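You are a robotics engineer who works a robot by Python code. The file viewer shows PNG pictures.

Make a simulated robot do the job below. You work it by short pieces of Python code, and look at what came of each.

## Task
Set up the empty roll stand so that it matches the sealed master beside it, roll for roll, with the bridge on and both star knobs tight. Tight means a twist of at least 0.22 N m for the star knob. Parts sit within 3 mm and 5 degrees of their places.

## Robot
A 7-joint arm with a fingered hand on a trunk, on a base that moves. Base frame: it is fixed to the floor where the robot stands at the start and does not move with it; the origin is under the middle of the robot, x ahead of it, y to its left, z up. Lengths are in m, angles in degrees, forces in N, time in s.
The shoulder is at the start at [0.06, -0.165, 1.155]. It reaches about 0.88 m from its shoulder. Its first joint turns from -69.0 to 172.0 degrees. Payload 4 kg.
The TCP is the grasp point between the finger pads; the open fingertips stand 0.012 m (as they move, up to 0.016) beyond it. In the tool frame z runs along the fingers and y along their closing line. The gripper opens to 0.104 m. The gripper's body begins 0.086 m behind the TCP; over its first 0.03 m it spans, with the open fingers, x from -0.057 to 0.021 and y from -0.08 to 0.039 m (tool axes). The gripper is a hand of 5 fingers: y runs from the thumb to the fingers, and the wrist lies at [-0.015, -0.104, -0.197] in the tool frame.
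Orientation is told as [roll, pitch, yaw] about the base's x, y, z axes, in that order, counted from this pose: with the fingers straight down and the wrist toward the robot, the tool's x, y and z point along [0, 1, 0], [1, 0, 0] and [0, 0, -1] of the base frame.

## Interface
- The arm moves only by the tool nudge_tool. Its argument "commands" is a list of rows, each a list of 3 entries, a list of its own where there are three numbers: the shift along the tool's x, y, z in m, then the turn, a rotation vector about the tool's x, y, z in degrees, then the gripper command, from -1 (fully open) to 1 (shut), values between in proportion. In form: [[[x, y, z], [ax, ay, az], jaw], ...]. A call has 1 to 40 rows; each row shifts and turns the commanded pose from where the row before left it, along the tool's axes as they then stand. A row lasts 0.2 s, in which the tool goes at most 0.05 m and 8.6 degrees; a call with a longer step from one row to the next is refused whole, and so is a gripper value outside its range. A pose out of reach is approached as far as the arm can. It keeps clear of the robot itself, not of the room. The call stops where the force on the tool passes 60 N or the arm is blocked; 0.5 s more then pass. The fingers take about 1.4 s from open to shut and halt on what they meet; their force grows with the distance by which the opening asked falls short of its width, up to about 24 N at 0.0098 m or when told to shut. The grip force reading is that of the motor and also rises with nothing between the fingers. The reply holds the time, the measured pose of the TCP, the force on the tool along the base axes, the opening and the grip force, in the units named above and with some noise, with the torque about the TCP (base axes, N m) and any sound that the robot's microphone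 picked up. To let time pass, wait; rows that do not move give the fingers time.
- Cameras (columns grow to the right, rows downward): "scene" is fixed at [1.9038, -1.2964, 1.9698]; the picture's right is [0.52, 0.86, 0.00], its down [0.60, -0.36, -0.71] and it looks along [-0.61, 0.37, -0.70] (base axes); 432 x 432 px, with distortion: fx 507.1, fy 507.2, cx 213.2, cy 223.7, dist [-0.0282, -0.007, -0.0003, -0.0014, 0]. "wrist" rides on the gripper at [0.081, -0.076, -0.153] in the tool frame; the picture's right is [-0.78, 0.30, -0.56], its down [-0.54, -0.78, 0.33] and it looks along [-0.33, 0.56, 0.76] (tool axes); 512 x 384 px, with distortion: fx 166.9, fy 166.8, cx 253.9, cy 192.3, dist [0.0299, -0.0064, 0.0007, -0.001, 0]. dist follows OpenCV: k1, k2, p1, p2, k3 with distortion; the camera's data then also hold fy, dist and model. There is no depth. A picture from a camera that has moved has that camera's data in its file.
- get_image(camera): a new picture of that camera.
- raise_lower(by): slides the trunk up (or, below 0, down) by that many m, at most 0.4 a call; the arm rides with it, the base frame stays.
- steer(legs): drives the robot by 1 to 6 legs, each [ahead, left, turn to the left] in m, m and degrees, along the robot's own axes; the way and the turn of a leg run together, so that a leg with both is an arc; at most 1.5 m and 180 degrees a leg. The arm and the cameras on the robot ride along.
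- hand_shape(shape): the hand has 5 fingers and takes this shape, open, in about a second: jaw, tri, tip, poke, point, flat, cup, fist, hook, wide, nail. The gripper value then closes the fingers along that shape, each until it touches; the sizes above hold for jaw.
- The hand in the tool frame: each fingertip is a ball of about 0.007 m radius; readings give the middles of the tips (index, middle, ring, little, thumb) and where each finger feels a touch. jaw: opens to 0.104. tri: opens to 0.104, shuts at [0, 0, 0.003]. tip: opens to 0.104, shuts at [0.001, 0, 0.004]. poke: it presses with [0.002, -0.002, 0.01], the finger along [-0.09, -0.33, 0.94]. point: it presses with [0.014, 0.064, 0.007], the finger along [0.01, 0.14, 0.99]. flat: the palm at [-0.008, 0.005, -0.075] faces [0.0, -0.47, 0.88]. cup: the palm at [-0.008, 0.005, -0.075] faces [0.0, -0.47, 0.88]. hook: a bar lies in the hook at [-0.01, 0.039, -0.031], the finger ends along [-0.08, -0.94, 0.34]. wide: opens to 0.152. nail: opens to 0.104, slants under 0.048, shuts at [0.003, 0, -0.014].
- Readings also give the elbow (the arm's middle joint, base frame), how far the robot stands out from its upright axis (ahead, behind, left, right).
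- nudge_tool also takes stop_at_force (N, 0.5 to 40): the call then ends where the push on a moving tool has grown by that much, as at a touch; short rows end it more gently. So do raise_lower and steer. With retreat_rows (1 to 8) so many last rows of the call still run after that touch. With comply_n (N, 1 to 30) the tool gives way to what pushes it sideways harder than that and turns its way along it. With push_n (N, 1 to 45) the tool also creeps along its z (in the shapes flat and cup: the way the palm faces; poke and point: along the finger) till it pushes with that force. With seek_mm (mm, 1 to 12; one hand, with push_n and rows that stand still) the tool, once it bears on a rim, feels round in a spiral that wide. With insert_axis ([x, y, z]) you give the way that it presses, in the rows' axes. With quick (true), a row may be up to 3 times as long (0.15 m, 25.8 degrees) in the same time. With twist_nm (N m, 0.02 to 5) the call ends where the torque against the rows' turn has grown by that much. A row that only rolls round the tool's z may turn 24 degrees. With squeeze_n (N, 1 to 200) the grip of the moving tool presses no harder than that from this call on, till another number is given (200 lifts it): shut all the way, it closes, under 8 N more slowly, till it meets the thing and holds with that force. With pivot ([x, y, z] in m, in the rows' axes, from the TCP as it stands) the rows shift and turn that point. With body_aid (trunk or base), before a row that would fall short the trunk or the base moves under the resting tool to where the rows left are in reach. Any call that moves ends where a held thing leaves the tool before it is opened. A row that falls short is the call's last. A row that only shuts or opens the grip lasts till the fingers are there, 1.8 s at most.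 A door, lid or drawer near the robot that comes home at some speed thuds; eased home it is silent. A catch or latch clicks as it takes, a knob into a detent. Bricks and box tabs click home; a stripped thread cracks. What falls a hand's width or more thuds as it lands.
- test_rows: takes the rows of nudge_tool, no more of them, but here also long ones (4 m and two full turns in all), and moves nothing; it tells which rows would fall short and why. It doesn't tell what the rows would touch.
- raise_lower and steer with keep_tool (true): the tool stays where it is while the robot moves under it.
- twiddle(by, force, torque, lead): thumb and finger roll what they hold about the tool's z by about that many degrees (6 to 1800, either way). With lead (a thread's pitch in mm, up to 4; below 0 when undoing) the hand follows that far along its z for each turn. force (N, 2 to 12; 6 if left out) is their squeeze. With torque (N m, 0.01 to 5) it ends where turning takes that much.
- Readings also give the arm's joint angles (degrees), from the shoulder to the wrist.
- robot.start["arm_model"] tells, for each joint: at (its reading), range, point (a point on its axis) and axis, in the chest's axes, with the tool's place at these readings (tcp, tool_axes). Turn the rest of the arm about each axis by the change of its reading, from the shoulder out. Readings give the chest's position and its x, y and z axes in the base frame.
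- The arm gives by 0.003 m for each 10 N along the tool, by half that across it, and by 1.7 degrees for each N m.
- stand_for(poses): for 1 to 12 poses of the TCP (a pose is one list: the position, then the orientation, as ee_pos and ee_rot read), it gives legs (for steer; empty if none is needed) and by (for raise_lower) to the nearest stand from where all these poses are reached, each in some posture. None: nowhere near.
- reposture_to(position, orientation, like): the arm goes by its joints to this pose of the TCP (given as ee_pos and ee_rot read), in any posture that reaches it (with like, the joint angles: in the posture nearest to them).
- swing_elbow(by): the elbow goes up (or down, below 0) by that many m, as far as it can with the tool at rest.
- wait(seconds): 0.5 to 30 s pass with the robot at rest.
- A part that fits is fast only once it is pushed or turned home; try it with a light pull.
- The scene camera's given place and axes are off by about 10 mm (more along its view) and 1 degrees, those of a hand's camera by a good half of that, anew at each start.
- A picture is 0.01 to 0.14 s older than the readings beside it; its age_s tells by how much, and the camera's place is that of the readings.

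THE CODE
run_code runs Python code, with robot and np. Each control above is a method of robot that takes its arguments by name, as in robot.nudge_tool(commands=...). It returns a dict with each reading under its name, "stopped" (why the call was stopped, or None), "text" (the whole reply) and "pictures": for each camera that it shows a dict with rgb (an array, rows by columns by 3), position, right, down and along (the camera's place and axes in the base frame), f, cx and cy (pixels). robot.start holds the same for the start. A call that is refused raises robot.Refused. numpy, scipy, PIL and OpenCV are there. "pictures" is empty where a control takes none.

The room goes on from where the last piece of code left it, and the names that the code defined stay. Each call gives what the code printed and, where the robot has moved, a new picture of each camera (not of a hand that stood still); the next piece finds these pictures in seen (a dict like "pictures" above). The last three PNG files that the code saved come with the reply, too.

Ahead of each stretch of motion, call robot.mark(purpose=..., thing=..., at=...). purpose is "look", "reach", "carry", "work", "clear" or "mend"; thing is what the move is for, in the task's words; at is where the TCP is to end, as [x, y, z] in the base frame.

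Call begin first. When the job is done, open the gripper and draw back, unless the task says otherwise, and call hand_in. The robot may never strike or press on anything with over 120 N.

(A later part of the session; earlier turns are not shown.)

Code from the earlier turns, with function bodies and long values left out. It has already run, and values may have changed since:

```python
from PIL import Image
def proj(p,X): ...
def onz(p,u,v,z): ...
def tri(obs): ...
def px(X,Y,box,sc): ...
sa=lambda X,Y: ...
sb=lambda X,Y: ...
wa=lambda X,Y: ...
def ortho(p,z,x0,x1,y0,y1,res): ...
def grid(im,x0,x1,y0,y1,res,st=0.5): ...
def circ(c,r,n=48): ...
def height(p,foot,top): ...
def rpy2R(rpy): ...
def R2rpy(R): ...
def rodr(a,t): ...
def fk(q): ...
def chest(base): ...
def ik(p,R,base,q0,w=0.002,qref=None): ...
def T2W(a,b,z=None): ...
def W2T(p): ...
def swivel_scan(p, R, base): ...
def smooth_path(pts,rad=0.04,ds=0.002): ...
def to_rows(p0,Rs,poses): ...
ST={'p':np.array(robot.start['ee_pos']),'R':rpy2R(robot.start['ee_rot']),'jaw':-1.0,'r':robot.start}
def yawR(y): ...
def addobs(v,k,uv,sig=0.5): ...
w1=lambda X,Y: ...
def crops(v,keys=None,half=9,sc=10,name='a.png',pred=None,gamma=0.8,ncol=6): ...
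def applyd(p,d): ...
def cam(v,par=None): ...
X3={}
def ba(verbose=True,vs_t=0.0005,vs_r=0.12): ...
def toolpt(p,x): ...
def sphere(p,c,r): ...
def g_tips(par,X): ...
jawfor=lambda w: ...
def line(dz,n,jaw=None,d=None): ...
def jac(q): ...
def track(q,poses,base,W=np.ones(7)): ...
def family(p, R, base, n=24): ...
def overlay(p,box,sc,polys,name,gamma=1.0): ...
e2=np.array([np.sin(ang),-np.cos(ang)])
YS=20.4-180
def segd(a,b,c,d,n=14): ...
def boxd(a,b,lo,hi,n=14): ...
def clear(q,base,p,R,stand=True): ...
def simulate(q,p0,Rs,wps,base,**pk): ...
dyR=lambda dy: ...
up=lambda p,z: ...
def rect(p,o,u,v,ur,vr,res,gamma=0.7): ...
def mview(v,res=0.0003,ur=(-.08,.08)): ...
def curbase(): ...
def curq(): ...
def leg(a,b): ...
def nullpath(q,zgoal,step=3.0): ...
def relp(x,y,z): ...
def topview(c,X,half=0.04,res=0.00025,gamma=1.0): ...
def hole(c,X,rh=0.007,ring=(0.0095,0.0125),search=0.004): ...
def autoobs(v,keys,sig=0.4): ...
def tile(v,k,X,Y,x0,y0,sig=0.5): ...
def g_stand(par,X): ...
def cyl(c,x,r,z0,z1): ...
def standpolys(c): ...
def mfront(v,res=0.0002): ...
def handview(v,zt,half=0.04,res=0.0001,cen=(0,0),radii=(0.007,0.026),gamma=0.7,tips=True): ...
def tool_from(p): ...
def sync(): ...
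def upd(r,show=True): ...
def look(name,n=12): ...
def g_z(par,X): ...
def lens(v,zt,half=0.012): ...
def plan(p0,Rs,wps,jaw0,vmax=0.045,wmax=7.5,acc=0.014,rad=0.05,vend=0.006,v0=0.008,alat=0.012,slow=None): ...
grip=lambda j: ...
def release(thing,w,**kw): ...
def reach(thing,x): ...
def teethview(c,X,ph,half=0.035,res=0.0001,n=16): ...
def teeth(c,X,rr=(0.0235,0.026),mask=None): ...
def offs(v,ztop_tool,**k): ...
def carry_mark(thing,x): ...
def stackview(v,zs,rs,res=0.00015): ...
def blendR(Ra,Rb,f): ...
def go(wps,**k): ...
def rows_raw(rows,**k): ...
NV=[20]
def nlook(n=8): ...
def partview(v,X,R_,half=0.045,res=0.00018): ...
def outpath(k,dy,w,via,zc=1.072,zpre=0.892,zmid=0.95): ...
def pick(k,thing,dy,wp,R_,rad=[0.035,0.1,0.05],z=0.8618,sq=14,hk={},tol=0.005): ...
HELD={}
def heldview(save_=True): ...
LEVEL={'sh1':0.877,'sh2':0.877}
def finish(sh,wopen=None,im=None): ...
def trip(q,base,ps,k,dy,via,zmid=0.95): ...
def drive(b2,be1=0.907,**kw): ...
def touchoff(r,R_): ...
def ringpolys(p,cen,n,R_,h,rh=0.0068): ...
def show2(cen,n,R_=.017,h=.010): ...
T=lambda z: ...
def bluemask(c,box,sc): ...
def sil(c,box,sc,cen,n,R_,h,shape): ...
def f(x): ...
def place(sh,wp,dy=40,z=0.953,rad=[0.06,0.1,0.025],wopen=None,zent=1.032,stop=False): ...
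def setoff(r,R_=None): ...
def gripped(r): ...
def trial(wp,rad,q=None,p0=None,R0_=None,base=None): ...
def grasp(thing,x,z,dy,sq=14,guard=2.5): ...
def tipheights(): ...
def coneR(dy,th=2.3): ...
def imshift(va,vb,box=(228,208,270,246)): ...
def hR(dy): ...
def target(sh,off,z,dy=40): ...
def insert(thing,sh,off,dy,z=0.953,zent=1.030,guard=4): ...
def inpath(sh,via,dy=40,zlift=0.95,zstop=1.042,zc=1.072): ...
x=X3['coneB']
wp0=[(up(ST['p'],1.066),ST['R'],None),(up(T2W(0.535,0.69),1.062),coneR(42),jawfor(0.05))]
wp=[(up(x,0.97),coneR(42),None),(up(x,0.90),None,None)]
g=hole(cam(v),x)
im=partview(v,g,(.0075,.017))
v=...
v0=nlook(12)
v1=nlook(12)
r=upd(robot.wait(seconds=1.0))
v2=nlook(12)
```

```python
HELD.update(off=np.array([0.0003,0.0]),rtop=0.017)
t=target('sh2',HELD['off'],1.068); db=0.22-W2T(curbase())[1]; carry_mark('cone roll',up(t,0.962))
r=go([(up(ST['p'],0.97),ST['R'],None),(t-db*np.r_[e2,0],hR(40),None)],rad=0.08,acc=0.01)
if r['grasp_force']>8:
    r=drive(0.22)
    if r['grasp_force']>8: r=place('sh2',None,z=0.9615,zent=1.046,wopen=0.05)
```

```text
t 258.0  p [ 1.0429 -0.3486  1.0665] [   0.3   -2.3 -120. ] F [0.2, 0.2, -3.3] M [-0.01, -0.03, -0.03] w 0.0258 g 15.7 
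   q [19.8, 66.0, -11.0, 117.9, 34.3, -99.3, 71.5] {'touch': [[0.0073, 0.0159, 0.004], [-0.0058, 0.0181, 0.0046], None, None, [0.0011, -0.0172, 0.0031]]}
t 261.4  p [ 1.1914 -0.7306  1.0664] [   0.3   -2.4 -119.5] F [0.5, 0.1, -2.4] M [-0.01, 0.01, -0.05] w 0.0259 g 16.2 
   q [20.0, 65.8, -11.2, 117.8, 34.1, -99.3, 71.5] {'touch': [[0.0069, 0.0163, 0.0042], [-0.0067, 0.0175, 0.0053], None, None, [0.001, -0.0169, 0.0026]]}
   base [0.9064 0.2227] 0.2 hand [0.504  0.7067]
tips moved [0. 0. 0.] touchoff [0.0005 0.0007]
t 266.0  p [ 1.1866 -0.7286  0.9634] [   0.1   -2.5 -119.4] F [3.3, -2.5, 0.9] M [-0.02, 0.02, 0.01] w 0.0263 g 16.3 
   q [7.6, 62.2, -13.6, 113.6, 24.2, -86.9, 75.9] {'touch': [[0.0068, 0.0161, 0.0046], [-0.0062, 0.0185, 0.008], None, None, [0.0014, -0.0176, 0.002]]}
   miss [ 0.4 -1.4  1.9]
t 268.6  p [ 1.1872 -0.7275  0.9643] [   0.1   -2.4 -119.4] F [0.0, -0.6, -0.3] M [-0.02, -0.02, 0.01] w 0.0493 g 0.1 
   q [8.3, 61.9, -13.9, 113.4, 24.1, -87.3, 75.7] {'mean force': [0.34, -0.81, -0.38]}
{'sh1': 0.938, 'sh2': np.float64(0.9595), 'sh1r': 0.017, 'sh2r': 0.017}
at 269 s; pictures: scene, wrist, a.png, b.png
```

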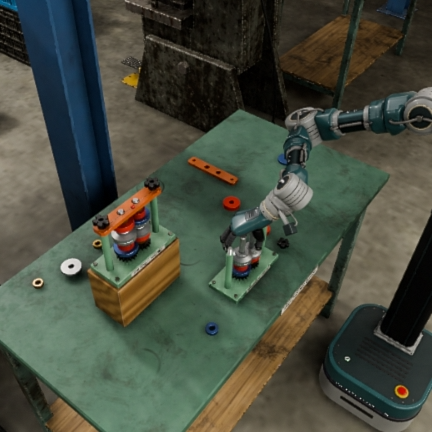

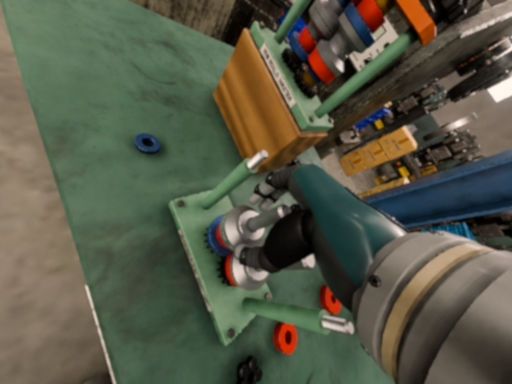

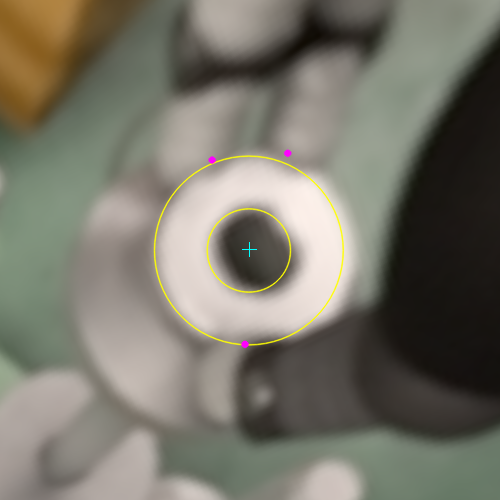

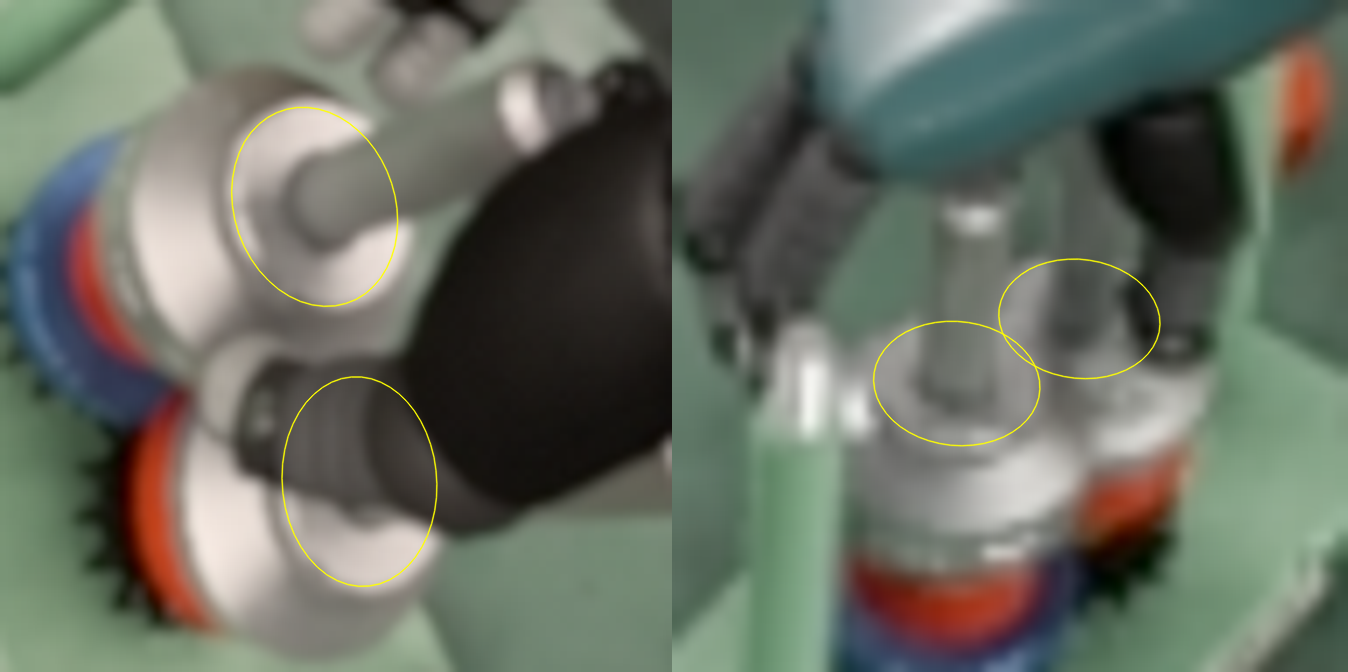

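```python
LEVEL.update(sh1=0.9395,sh2=0.9615); HELD['th']=0
print([ (k,W2T(X3[k]).round(3)) for k in('coneD','brass2','brass3','knob2','mk1','mk2')])
x=X3['coneD']; bnow=curbase(); cb,Rb0=chest(bnow)
wp0=[(up(ST['p'],1.066),ST['R'],None),(up(T2W(0.47,0.62),1.06),dyR(25),None)]
q1,s=trial(wp0,0.03); print(s)
for be1,b2,dh,cz in((0.90,1.2,0,1.29),(0.90,1.27,0,1.29),(0.89,1.30,-20,1.29),(0.87,1.36,-35,1.29)):
  for dy in(-40,-55):
    b=(*T2W(be1,b2),YS+90+dh,cz); c1_,Rb1_=chest(b); M=Rb1_@Rb0.T; p1=c1_+M@(wp0[-1][0]-cb); R1=M@dyR(25)
    q2,s2=trial([(up(T2W(0.20,1.22),1.0),dyR(dy+15),None),(up(x,0.95),dyR(dy),None),(up(x,0.87),None,None)],[0.12,0.05],q1,p1,R1,b)
    q3,s3=trial([(up(x,0.95),dyR(dy),None),(up(T2W(0.20,1.22),1.0),dyR(dy+15),None),(p1,R1,None)],[0.05,0.12],q2,up(x,0.87),dyR(dy),b)
    print(be1,b2,dh,dy,W2T(p1).round(2),s2,'|',s3.split(' clear')[0])
```

```text
[('coneD', array([0.12 , 0.978])), ('brass2', array([0.105, 0.867])), ('brass3', array([0.087, 1.068])), ('knob2', array([0.189, 0.798])), ('mk1', array([0.313, 0.826])), ('mk2', array([0.312, 0.99 ]))]
n9 q[ -10   69   17  125   37 -105   82] margin 9 j6 maxj2 71 clear (0.026, 'h4-post1')
0.9 1.2 0 -40 [0.46 1.6 ] n21 q[-47  35  88  49  23 -57  46] margin 6 j6 maxj2 66 clear (-0.023, 'fa-master') | n21 q[ -10   68   17  125   37 -105   82] margin 6 j6 maxj2 68
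0.9 1.2 0 -55 [0.46 1.6 ] n21 q[-45  39  86  45  16 -64  62] margin 4 j6 maxj2 66 clear (-0.002, 'fa-master') | n21 q[ -10   68   17  125   37 -105   82] margin 4 j6 maxj2 68
0.9 1.27 0 -40 [0.46 1.67] n23 q[-51  40  95  31  29 -47  33] margin 6 j6 maxj2 66 clear (-0.008, 'fa-master') | n23 q[ -10   69   17  125   37 -105   82] margin 6 j6 maxj2 68
0.9 1.27 0 -55 [0.46 1.67] n23 q[-49  44  93  27  20 -52  52] margin 4 j6 maxj2 66 clear (0.015, 'fa-master') | n23 q[ -10   68   17  125   37 -105   82] margin 4 j6 maxj2 68
0.89 1.3 -20 -40 [0.34 1.52] n19 q[-37  46  72  49  26 -55  41] margin 9 j6 maxj2 66 clear (-0.018, 'fa-master') | n19 q[ -10   69   17  125   38 -105   83] margin 9 j6 maxj2 68
0.89 1.3 -20 -55 [0.34 1.52] n19 q[-35  49  68  46  18 -62  59] margin 7 j6 maxj2 66 clear (0.004, 'fa-master') | n19 q[ -10   69   17  125   38 -105   83] margin 7 j6 maxj2 68
0.87 1.36 -35 -40 [0.28 1.43] n16 q[-28  52  54  51  29 -54  42] margin 10 j6 maxj2 66 clear (-0.017, 'fa-master') | n16 q[ -11   69   17  125   38 -105   83] margin 10 j6 maxj2 69
0.87 1.36 -35 -55 [0.28 1.43] n16 q[-24  55  48  49  22 -61  60] margin 9 j6 maxj2 66 clear (0.004, 'fa-master') | n16 q[ -11   69   17  125   38 -105   83] margin 9 j6 maxj2 69
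at 269 s; pictures: none, as the robot has not moved
```

```python
def baseclear(b):
    # distance of the base's rounded square from the table's corner leg and shelf
    c_,R_=chest(b); pts=[T2W(0.632,t) for t in np.linspace(0.9,1.215,20)]+[T2W(t,1.215) for t in np.linspace(0.1,0.632,20)]
    L=np.abs((np.array(pts)-c_[:2])@R_[:2,:2]); return (np.linalg.norm(np.maximum(L-0.19,0),axis=1)-0.05).min()
for be1,b2,dh in((0.90,1.40,-30),(0.88,1.44,-35),(0.86,1.48,-45),(0.80,1.53,-60)):
  for dy in(-50,-65):
    b=(*T2W(be1,b2),YS+90+dh,1.29); c1_,Rb1_=chest(b); M=Rb1_@Rb0.T; p1=c1_+M@(wp0[-1][0]-cb); R1=M@dyR(25)
    q2,s2=trial([(up(T2W(0.15,1.16),0.99),dyR(dy+10),None),(up(x,0.95),dyR(dy),None),(up(x,0.87),None,None)],[0.12,0.05],q1,p1,R1,b)
    print(be1,b2,dh,dy,W2T(p1).round(2),s2,'base clear %.3f'%baseclear(b))
```

```text
0.9 1.4 -30 -50 [0.32 1.52] n19 q[ -9  67  53   7  25 -40  33] margin 4 j4 maxj2 67 clear (0.017, 'fa-master') base clear 0.085
0.9 1.4 -30 -65 [0.32 1.52] n19 q[ -4  68  44   7  18 -47  55] margin 5 j4 maxj2 68 clear (0.041, 'fa-block') base clear 0.085
0.88 1.44 -35 -50 [0.29 1.51] n18 q[ -7  66  48  11  28 -40  31] margin 8 j4 maxj2 66 clear (0.02, 'fa-block') base clear 0.092
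0.88 1.44 -35 -65 [0.29 1.51] n18 q[  1  68  38   8  20 -46  52] margin 5 j4 maxj2 68 clear (0.042, 'fa-block') base clear 0.092
0.86 1.48 -45 -50 [0.27 1.45] n17 q[  7  65  28  15  31 -41  31] margin 10 j6 maxj2 67 clear (0.02, 'fa-block') base clear 0.109
0.86 1.48 -45 -65 [0.27 1.45] n17 q[ 23  66  14   6  20 -44  50] margin 3 j4 maxj2 67 clear (0.043, 'fa-block') base clear 0.109
0.8 1.53 -60 -50 [0.24 1.35] n14 q[  7  62  12  37  35 -48  39] margin 11 j6 maxj2 67 clear (0.015, 'fa-master') base clear 0.117
0.8 1.53 -60 -65 [0.24 1.35] n14 q[ 16  61   4  33  26 -54  57] margin 10 j6 maxj2 67 clear (0.036, 'fa-block') base clear 0.117
at 269 s; pictures: none, as the robot has not moved
```

```python
def arc(a,lg,n=12):
    out=[];x_,y_,h=a[0],a[1],np.radians(a[2])
    for i in range(n):
        h+=np.radians(lg[2])/n/2; x_+=(np.cos(h)*lg[0]-np.sin(h)*lg[1])/n; y_+=(np.sin(h)*lg[0]+np.cos(h)*lg[1])/n; h+=np.radians(lg[2])/n/2; out.append((x_,y_,np.degrees(h),1.29))
    return out
BA_=(*T2W(0.925,1.12),YS+90); BD=(*T2W(0.85,1.43),YS+90-40)
lg=leg(BA_,BD); print(lg,[round(baseclear(b),3) for b in arc(BA_,lg)])
b=(*BD,1.29); c1_,Rb1_=chest(b); M=Rb1_@Rb0.T; p1=c1_+M@(wp0[-1][0]-cb); R1=M@dyR(25)
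wpD=[(up(T2W(0.14,1.16),0.99),dyR(-55),None),(up(x,0.95),dyR(-65),jawfor(0.08)),(up(x,0.902),None,None)]
print(W2T(p1),trial(wpD+[(up(x,0.87),None,None)],[0.12,0.05,0.01],q1,p1,R1,b)[1])
print([tuple(W2T(chest(bb)[0]+chest(bb)[1]@Rb0.T@(wp0[-1][0]-cb)).round(2)) for bb in arc(BA_,lg,4)])
```

```text
[0.3234856067607339, 0.03628162298312765, -40.0] [np.float64(0.051), np.float64(0.049), np.float64(0.048), np.float64(0.048), np.float64(0.048), np.float64(0.049), np.float64(0.05), np.float64(0.052), np.float64(0.054), np.float64(0.057), np.float64(0.061), np.float64(0.065)]
[0.2588 1.4506] n17 q[-16  59  41  39  22 -60  63] margin 9 j6 maxj2 67 clear (0.027, 'fa-master')
[(np.float64(0.43), np.float64(1.51)), (np.float64(0.37), np.float64(1.5)), (np.float64(0.31), np.float64(1.48)), (np.float64(0.26), np.float64(1.45))]
at 269 s; pictures: none, as the robot has not moved
```

```python
reach('cone roll',up(x,0.87))
wp0=[(up(ST['p'],1.066),ST['R'],None),(up(T2W(0.475,0.63),1.062),dyR(25),jawfor(0.07))]
r=go(wp0,rad=0.03)
BD=(*T2W(0.855,1.445),YS+90-40)
r=upd(robot.steer(legs=[leg(curbase()[:3],BA_),leg(BA_,BD)])); b=curbase(); print(W2T(b),b[2]-YS-90,W2T(ST['p']))
v=nlook(12); c=cam(v)
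def boxpolys(lo,hi):
    o=[]
    for z in(lo[2],hi[2]): o.append(np.vstack([np.linspace(T2W(*a,z),T2W(*b_,z),6) for a,b_ in(((lo[0],lo[1]),(hi[0],lo[1])),((hi[0],lo[1]),(hi[0],hi[1])),((hi[0],hi[1]),(lo[0],hi[1])),((lo[0],hi[1]),(lo[0],lo[1])))]))
    return o
overlay(c,(100,0,460,330),3,[X3[k][None] for k in('coneD','brass2','brass3','knob2','mk1','mk2')]+boxpolys((.26,.795,.85),(.368,1.027,1.0)),'a.png',0.8)
wpD=[(up(T2W(0.14,1.16),0.99),dyR(-58),None),(up(x,0.95),dyR(-68),jawfor(0.08)),(up(x,0.902),None,None)]
pp=go(wpD+[(up(x,0.87),None,None)],test=True,rad=[0.12,0.05,0.01])
```

```text
t 270.8  p [ 1.1328 -0.6692  1.0609] [   0.3    0.1 -134.6] F [0.9, 0.9, -0.2] M [0.01, 0.01, 0.01] w 0.0699 g 0.0 
   q [-6.1, 70.2, 12.5, 124.8, 38.2, -105.3, 84.2] {}
t 278.5  p [ 1.2171 -1.5077  1.0599] [   0.2    0.2 -175.2] F [-0.1, 0.6, -0.4] M [-0.02, -0.04, 0.01] w 0.0699 g 0.1 
   q [-6.2, 70.2, 12.6, 125.0, 38.1, -105.5, 84.2] {}
[0.8511 1.4213] -40.465833802469916 [0.2572 1.444 ]
17 every row is in reach | q [-14.  60.  38.  40.  22. -63.  68.] margin 10 j6 clear (np.float64(0.027), 'fa-master') row 13 [ 0.9265 -1.1194  0.9303] end (np.float64(0.032), 'fa-block')
at 279 s; pictures: scene, wrist, a.png
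```

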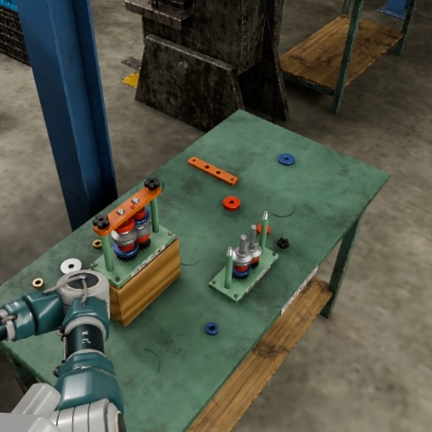

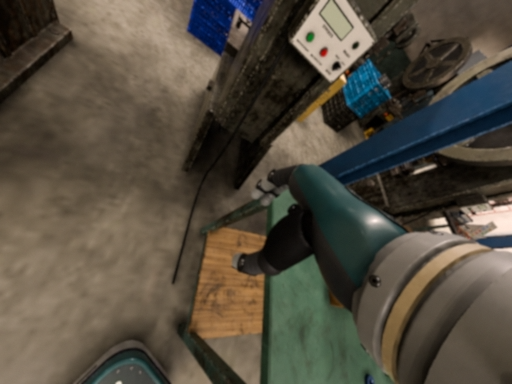

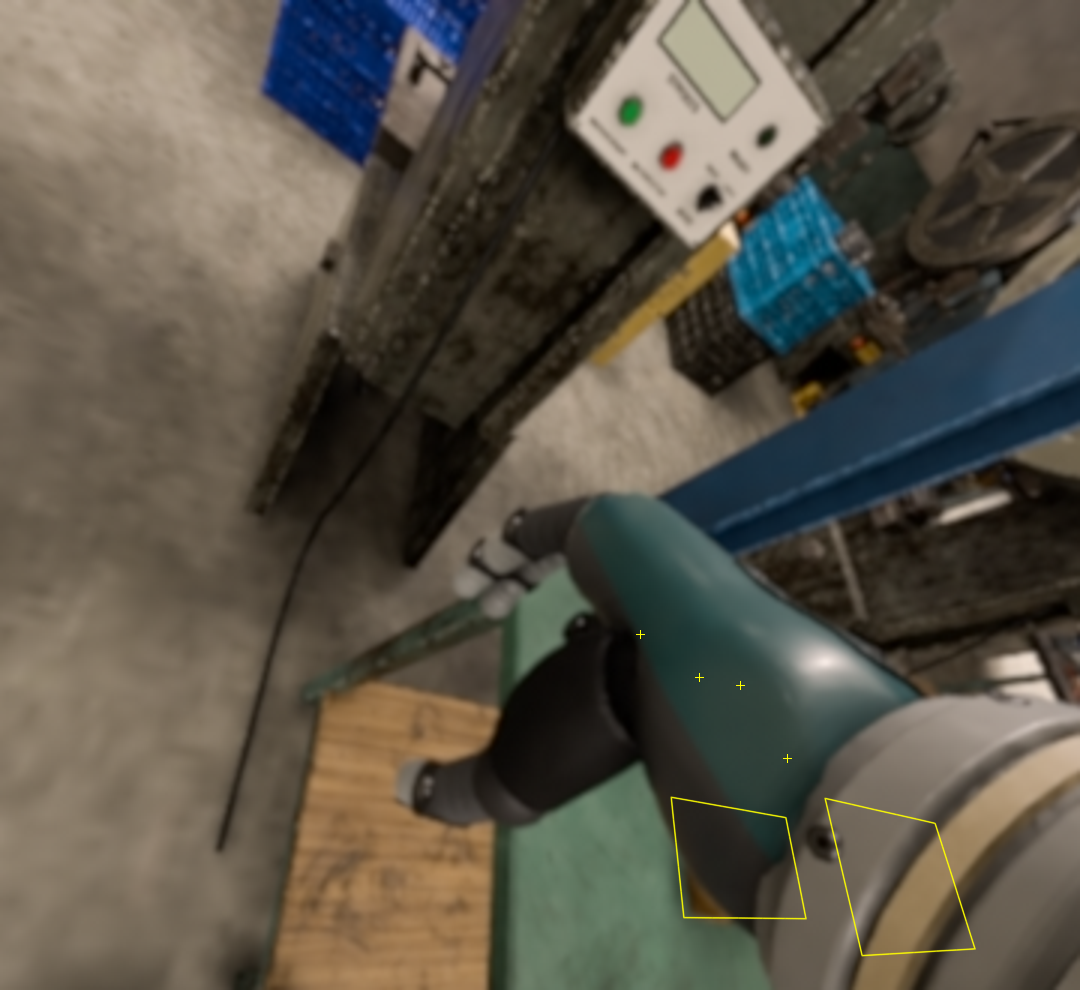

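```python
wpD=[(up(T2W(0.13,1.16),0.99),dyR(-60),None),(up(x,0.935),dyR(-70),jawfor(0.08)),(up(x,0.902),None,None)]
print(trial(wpD+[(up(x,0.87),None,None)],[0.12,0.04,0.01])[1])
r=pick('coneD','cone roll',-70,wpD,(.0075,.0295),rad=[0.12,0.04],z=0.8698,sq=16); HELD.pop('rtop',None); VBACK='W%d'%(NV[0]-1)
if gripped(r): setoff(r)
```

```text
n17 q[-13  61  36  39  21 -63  70] margin 10 j6 maxj2 68 clear (0.03, 'fa-master')
t 282.6  p [ 0.9246 -1.1217  0.9008] [ -0.1  -0.1 130.3] F [1.0, -0.1, 0.0] M [-0.01, 0.0, 0.02] w 0.0802 g 0.0 
   q [-20.1, 60.6, 44.0, 47.4, 21.2, -69.9, 69.8] {}
W82 found [-1.5 -3.   0. ]
t 284.2  p [ 0.9248 -1.1225  0.872 ] [ -0.1  -0.1 130.3] F [0.2, 0.4, 0.3] M [-0.03, -0.02, 0.01] w 0.0802 g 0.0 
   q [-15.5, 59.8, 39.3, 42.4, 20.0, -65.6, 70.4] {}
t 286.2  p [ 0.9252 -1.1225  0.8717] [ -0.2  -0.  130.5] F [0.6, 0.3, 0.1] M [0.0, 0.0, 0.01] w 0.0503 g 15.7 
   q [-15.4, 59.8, 39.2, 42.3, 20.0, -65.5, 70.4] {'mean force': [0.03, 0.13, -0.07], 'touch': [[0.0069, 0.0279, 0.0039], [-0.0089, 0.0286, 0.0038], None, None, [-0.0006, -0.0281, 0.0032]]}
W83 off [-1.3  0.2] zt 0.0002
   touchoff [-0.8  0.6] image [-1.3  0.2]
at 286 s; pictures: scene, wrist, a.png
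```

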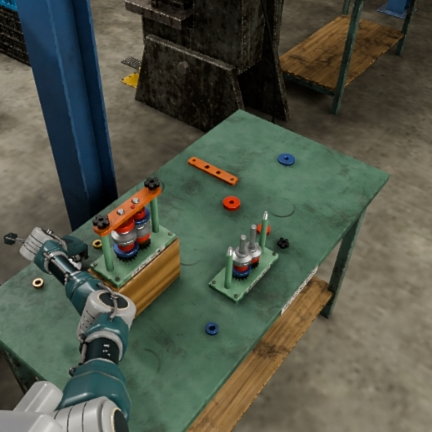

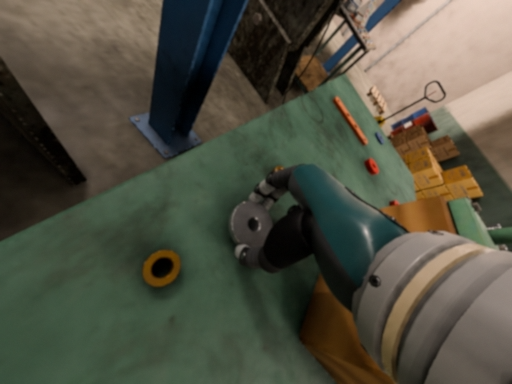

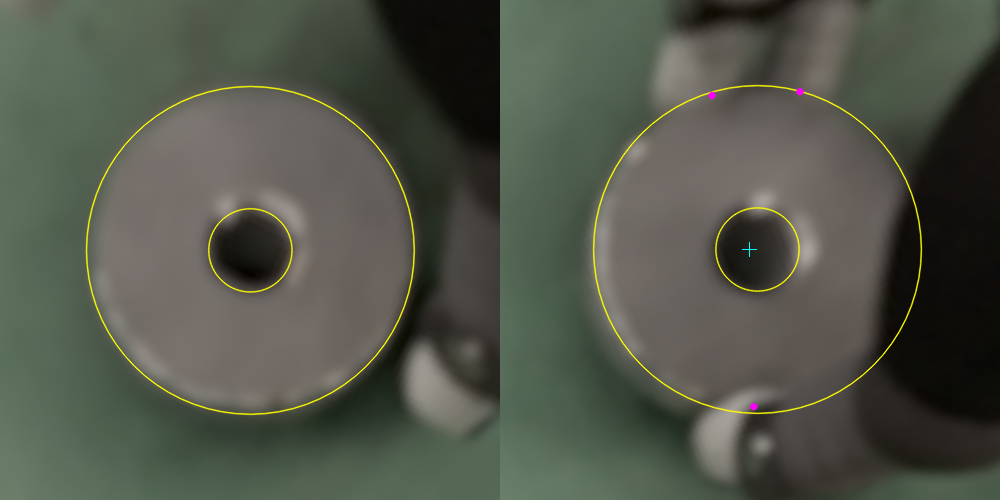

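```python
X3['brass3']=hole(cam('W%d'%NV[0]),X3['brass3']); print(X3['brass3'])
def relpose(bnow,bthen,p,R):
    c0,R0_=chest(bnow); c1_,R1_=chest((*bthen[:3],bnow[3])); M=R0_@R1_.T; return c0+M@(p-c1_),M@R
BM=(*T2W(0.907,0.22),YS+90)
pr,Rr_=relpose(curbase(),BM,target('sh1',HELD['off'],1.07),dyR(40)); carry_mark('cone roll',up(X3['sh1'],0.966))
wp=[(up(ST['p'],0.935),ST['R'],None),(up(T2W(0.13,1.16),0.99),dyR(-60),None),(pr,Rr_,None)]; s=trial(wp,[0.04,0.12])[1]; print(s)
r=go(wp,rad=[0.04,0.12],v0=0.004,acc=0.011,slow=lambda a:0.012 if a[2]<0.885 else 1)
if r['grasp_force']>8 and not r['stopped']:
    r=upd(robot.steer(legs=[leg(curbase()[:3],BA_)])); print(W2T(curbase()),W2T(ST['p']))
    r=drive(0.22)
    if r['grasp_force']>8: r=place('sh1',None,z=0.9675,zent=1.046,wopen=0.068,stop=True)
```

```text
[ 0.9249 -1.2179  0.8609]
n17 q[  2  72   4 124  42 -97  75] margin 13 j6 maxj2 72 clear (0.035, 'fa-master')
t 290.2  p [ 1.2349 -1.5473  1.0684] [  -0.1   -0.2 -159.8] F [-0.3, 0.1, -2.7] M [-0.02, 0.02, 0.03] w 0.0474 g 15.9 
   q [-1.0, 78.6, 4.2, 125.4, 45.1, -93.7, 79.7] {'touch': [[0.0068, 0.0271, 0.0036], [-0.0089, 0.0282, 0.004], None, None, [-0.0002, -0.0284, 0.0032]]}
t 292.7  p [ 1.4964 -1.516   1.0689] [   0.1   -0.3 -120.1] F [-0.3, 0.1, -3.4] M [0.0, -0.01, 0.0] w 0.0464 g 15.5 
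   q [-1.0, 78.6, 4.3, 125.3, 45.1, -93.6, 79.7] {'touch': [[0.0068, 0.0275, 0.0036], [-0.0081, 0.0281, 0.0048], None, None, [0.0003, -0.0276, 0.003]]}
[0.9286 1.1209] [0.5161 1.5491]
t 297.9  p [ 1.1718 -0.6876  1.0694] [   0.2   -0.2 -118.6] F [0.0, 0.3, -2.6] M [0.03, 0.01, 0.01] w 0.0463 g 15.8 
   q [-1.0, 78.6, 4.3, 125.2, 45.1, -93.6, 79.7] {'touch': [[0.0074, 0.028, 0.0039], [-0.0083, 0.0279, 0.0049], None, None, [0.001, -0.0285, 0.0028]]}
   base [0.9018 0.2209] 0.9 hand [0.5006 0.6595]
tips moved [0. 0. 0.] touchoff [0.0003 0.0003]
CHECK
at 298 s; pictures: scene, wrist, a.png
```

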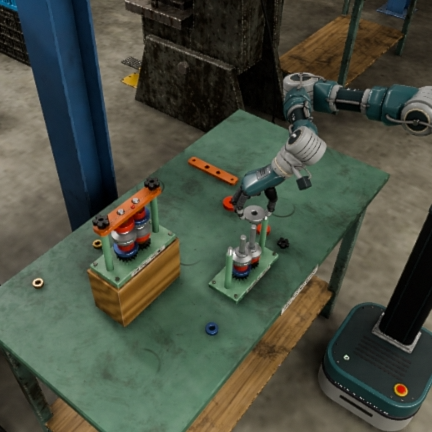

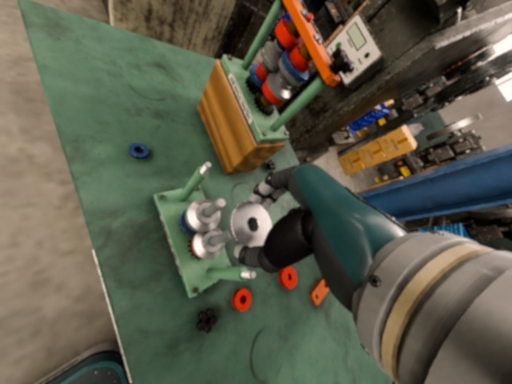

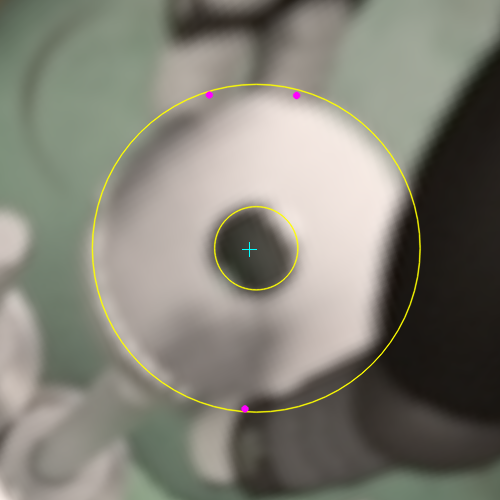

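```python
import inspect
HELD['off']=np.array([-0.0003,0.0003]); r=place('sh1',None,z=0.9675,zent=1.046,wopen=0.068)
print(ST['p'], curq())
```

```text
tips moved [0. 0. 0.] touchoff [0.0003 0.0003]
t 302.3  p [ 1.1687 -0.6841  0.9697] [   0.2   -0.3 -119.6] F [2.6, -3.2, -1.1] M [0.0, -0.01, 0.01] w 0.0464 g 16.2 
   q [-7.7, 70.8, -3.0, 121.9, 30.9, -85.5, 83.0] {'touch': [[0.0068, 0.0281, 0.0042], [-0.0075, 0.0285, 0.0053], None, None, [0.0007, -0.0274, 0.0035]]}
   miss [-1.1 -1.2  2.2]
t 304.9  p [ 1.1695 -0.6825  0.9694] [   0.2   -0.1 -119.6] F [0.5, -0.5, -0.6] M [0.04, -0.04, 0.01] w 0.0698 g 0.0 
   q [-7.4, 70.6, -3.3, 121.7, 30.9, -85.7, 82.8] {'mean force': [0.27, -0.65, -0.4]}
{'sh1': np.float64(0.9610000000000001), 'sh2': 0.9615, 'sh1r': 0.0295, 'sh2r': 0.017}
[ 1.1695 -0.6825  0.9694] [ -7.4  70.6  -3.3 121.7  30.9 -85.7  82.8]
at 305 s; pictures: scene, wrist, a.png, b.png
```

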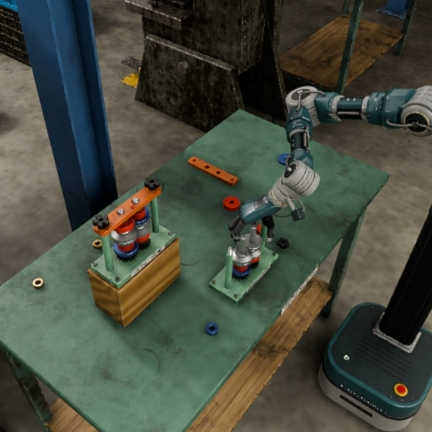

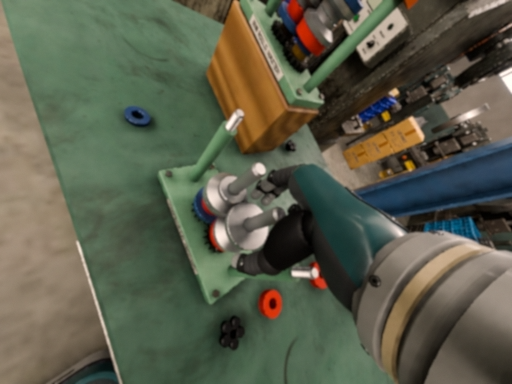

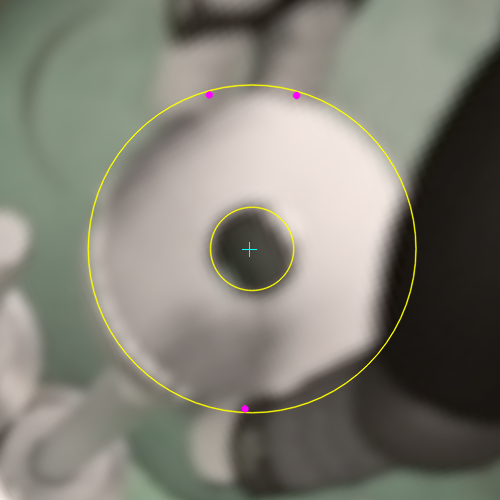

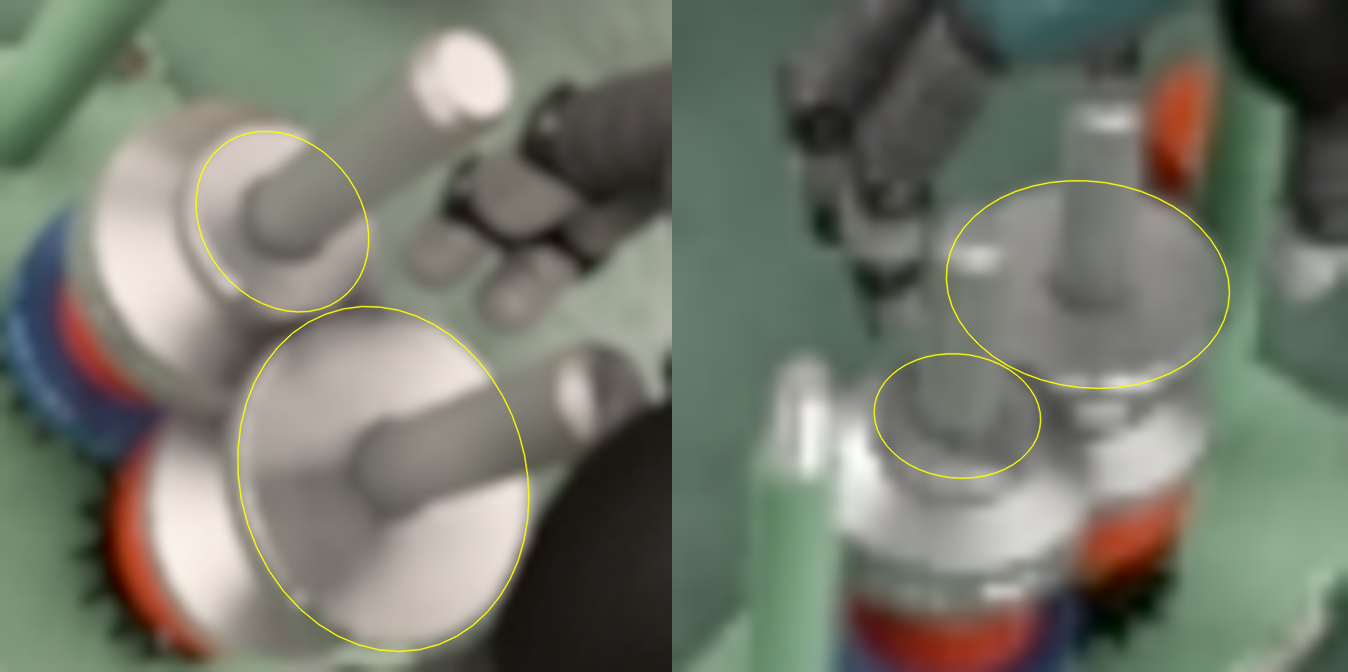

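```python
LEVEL['sh1']=0.9615
for dy in (0,15,25,40):
    wp=outpath('blue1',dy,0.080,[(0.42,0.52,1.055,(40+dy)/2)],zmid=0.96,zc=1.062)
    q,s=trial(wp,[0.035,0.08,0.05]); print(dy,s)
    q2,s=trial([(up(X3['blue1'],0.8613),dyR(dy),None)],0.01,q=q,p0=wp[-1][0],R0_=dyR(dy)); 
    t=target('sh1',np.zeros(2),1.042,40)
    wp2=[(up(X3['blue1'],0.95),dyR(dy),None),(up(T2W(0.42,0.52),1.055),dyR((40+dy)/2),None),(up(t,1.064),dyR(40),None),(t,None,None),(up(t,0.965),None,None)]
    q3,s=trial(wp2,[0.05,0.08,0.025,0.003],q=q2,p0=up(X3['blue1'],0.8613),R0_=dyR(dy)); print('    back',s)
```

```text
0 n20 q[-53   0  76 114  32 -62  32] margin 6 j4 maxj2 75 clear (0.027, 'h4-post1')
    back n22 q[ -7  68  -3 120  30 -86  81] margin 6 j4 maxj2 74 clear (0.028, 'h4-post1')
15 n20 q[-53   0  79 111  46 -57  10] margin 7 j4 maxj2 75 clear (0.028, 'h4-post1')
    back n22 q[ -7  68  -3 120  30 -86  81] margin 7 j4 maxj2 74 clear (0.029, 'h4-post1')
25 n20 q[-54   0  81 108  56 -57  -5] margin 7 j4 maxj2 75 clear (0.028, 'h4-post1')
    back n22 q[ -7  69  -3 120  30 -86  81] margin 7 j4 maxj2 74 clear (0.029, 'h4-post1')
40 n20 q[-53   2  84 102  69 -60 -27] margin 8 j1 maxj2 75 clear (0.029, 'h4-post1')
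    back n22 q[ -7  70  -4 120  31 -85  82] margin 9 j4 maxj2 76 clear (0.03, 'h4-post1')
at 305 s; pictures: none, as the robot has not moved
```

```python
wp=outpath('blue1',20,0.080,[(0.42,0.52,1.055,30)],zmid=0.96,zc=1.062)
r=pick('blue1','large blue roll',20,wp,(.0075,.030),rad=[0.035,0.08,0.05],z=0.8613,sq=9)
if gripped(r): print(setoff(r), HELD)
```

```text
t 310.1  p [ 0.8303 -0.287   0.8906] [  -0.3    0.  -139.4] F [0.1, -0.2, -0.6] M [-0.02, 0.0, 0.01] w 0.0812 g 0.2 
   q [-47.4, -0.8, 84.7, 109.4, 48.8, -61.7, -2.3] {}
W87 found [1.3 0.5 0. ]
t 311.6  p [ 0.8326 -0.2873  0.8615] [  -0.3   -0.  -139.4] F [0.0, 1.0, 1.4] M [-0.06, 0.06, 0.04] w 0.0811 g 0.1 
   q [-45.4, -1.6, 82.5, 106.6, 47.0, -58.2, -4.1] {'touch': [None, [-0.0104, 0.0472, 0.012], None, None, None]}
t 313.2  p [ 0.8318 -0.289   0.8617] [  -0.1   -0.3 -139.6] F [-0.4, -0.5, 1.9] M [-0.05, 0.05, -0.01] w 0.0576 g 0.1 
   q [-45.3, -1.7, 82.6, 106.6, 47.1, -58.1, -4.0] {'mean force': [-0.22, -0.15, 2.08], 'touch': [[0.0127, 0.0372, 0.0119], [-0.0091, 0.0316, 0.0075], None, None, [0.0019, -0.0333, 0.0047]]}
NO GRIP
W88 off [-0.8 -1. ] zt 0.0022
at 313 s; pictures: scene, wrist, a.png
```

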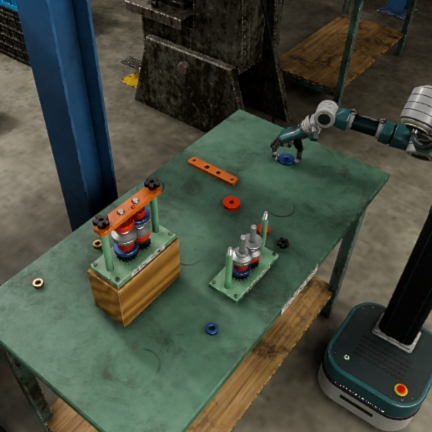

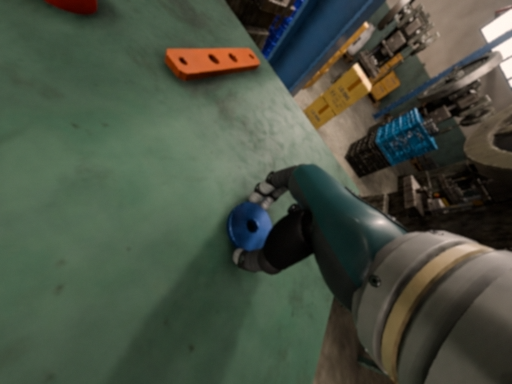

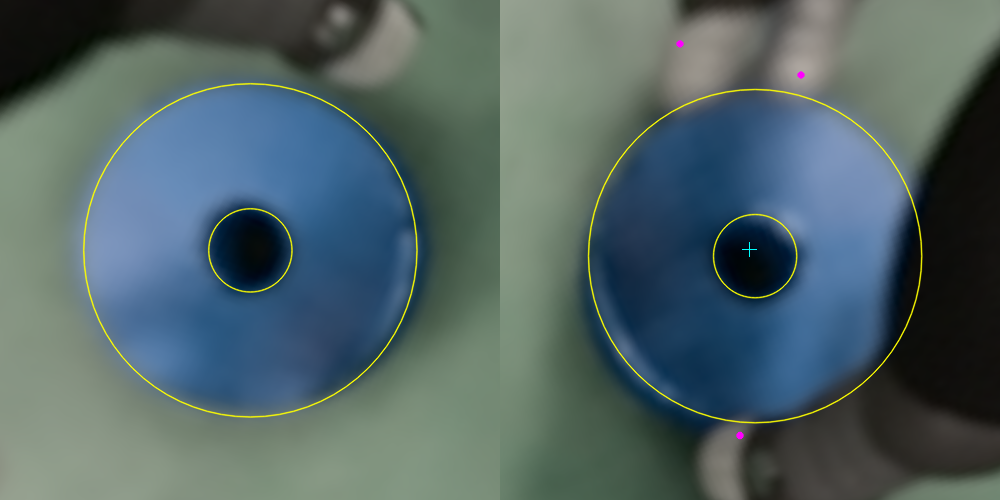

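```python
r=rows_raw(grip(1.0)*2,squeeze_n=9); print(r['fingertips']); print(r['text'])
```

```text
t 314.1  p [ 0.8321 -0.289   0.8612] [  -0.    -0.2 -139.6] F [-0.4, -0.3, 1.6] M [0.02, 0.0, 0.02] w 0.0528 g 9.2 
   q [-45.3, -1.7, 82.6, 106.6, 47.1, -58.1, -3.9] {'mean force': [-0.32, -0.16, 1.86], 'touch': [[0.0086, 0.0278, 0.0043], [-0.0084, 0.028, 0.0035], None, None, [0.0007, -0.0315, 0.0035]]}
[[0.0091, 0.0323, 0.004], [-0.0092, 0.0333, 0.0039], [-0.0248, -0.007, -0.0598], [-0.0358, -0.0078, -0.0657], [-0.0007, -0.0359, 0.0027]]
clock: 314.1
ee_pos: [0.8321, -0.2876, 0.8617]
ee_rot: [0.0, -0.2, -139.7]
wrist_force: [-0.4, -0.3, 1.6]
mean force: [-0.32, -0.16, 1.86]
wrist_torque: [0.02, 0.0, 0.02]
gripper_width: 0.0528
grasp_force: 9.2
shape: tri
fingertips: [[0.0091, 0.0323, 0.004], [-0.0092, 0.0333, 0.0039], [-0.0248, -0.007, -0.0598], [-0.0358, -0.0078, -0.0657], [-0.0007, -0.0359, 0.0027]]
touch: [[0.0086, 0.0278, 0.0043], [-0.0084, 0.028, 0.0035], -, -, [0.0007, -0.0315, 0.0035]]
joint angles: [-45.3, -1.7, 82.6, 106.6, 47.1, -58.1, -3.9]
elbow: [1.169, -0.0291, 1.043]
joints allow a turn about the tool's z of: [230.0, -180.0]
trunk travel left (down, up): [-0.78, 0.13]
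robot x, y, heading: [1.3986, -0.1313, -68.8]
stands out: [0.24, 0.258, 0.24, 0.653]
chest position: [1.3944, -0.132, 1.2849]
chest axes: [[0.3627, -0.9319, 0.0015], [0.9319, 0.3628, 0.0028], [-0.0032, 0.0004, 1.0]]
at 314 s; pictures: scene, wrist
```

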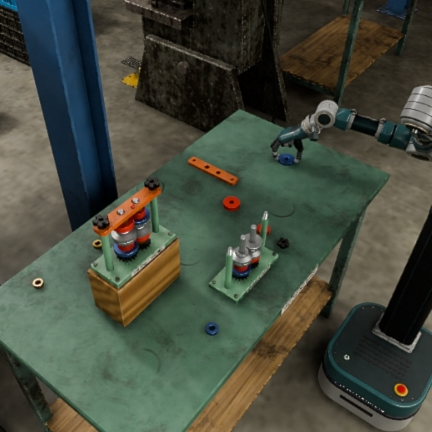

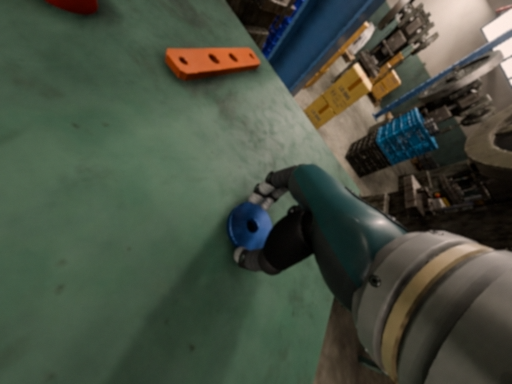

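```python
v=nlook(); HELD['zt']=ST['p'][2]-X3['blue1'][2]; HELD['off']=offs(v,HELD['zt']); print(HELD)
if gripped(r) and setoff(r):
    r=place('sh1',inpath('sh1',[(0.42,0.52,1.055,30)],zlift=0.95,zc=1.064),rad=[0.05,0.08,0.025],z=0.9755,wopen=0.069)
```

```text
{'k': 'blue1', 'thing': 'large blue roll', 'zt': np.float64(0.0017487834280646153), 'off': array([-0.0009, -0.0012]), 'R': (0.0075, 0.03), 'hk': {}, 'dy': 20, 'zb': np.float64(0.011658970870110252), 'th': 0}
   touchoff [ 0.4 -1.2] image [-0.9 -1.2]
t 319.2  p [ 1.171  -0.6836  1.0431] [   0.1    0.2 -120. ] F [0.6, -0.1, -2.2] M [0.0, 0.02, 0.02] w 0.0517 g 8.9 
   q [0.7, 63.7, 6.9, 124.9, 34.2, -101.2, 70.7] {'touch': [[0.0079, 0.0267, 0.0048], [-0.007, 0.0287, 0.0043], None, None, [0.0009, -0.031, 0.0033]]}
tips moved [ 0.  -0.3 -0.1] touchoff [ 0.0007 -0.0012]
t 322.3  p [ 1.1691 -0.6847  0.9761] [   0.1   -0.2 -119.4] F [0.8, 0.0, -2.9] M [-0.02, -0.02, -0.03] w 0.0513 g 9.0 
   q [-6.6, 59.1, 4.6, 122.0, 25.8, -92.3, 71.0] {'touch': [[0.0077, 0.027, 0.0041], [-0.0066, 0.0267, 0.0047], None, None, [-0.0003, -0.03, 0.0033]]}
   miss [ 0.1 -0.5  0.6]
t 323.9  p [ 1.1693 -0.6846  0.9761] [   0.1   -0.2 -119.4] F [0.6, 0.4, 0.1] M [-0.03, -0.01, 0.03] w 0.0699 g 0.1 
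   q [-6.5, 59.1, 4.5, 121.9, 25.8, -92.3, 71.0] {'mean force': [0.1, -0.15, -0.24]}
{'sh1': np.float64(0.9710000000000001), 'sh2': 0.9615, 'sh1r': 0.03, 'sh2r': 0.017}
at 324 s; pictures: scene, wrist, a.png, b.png
```

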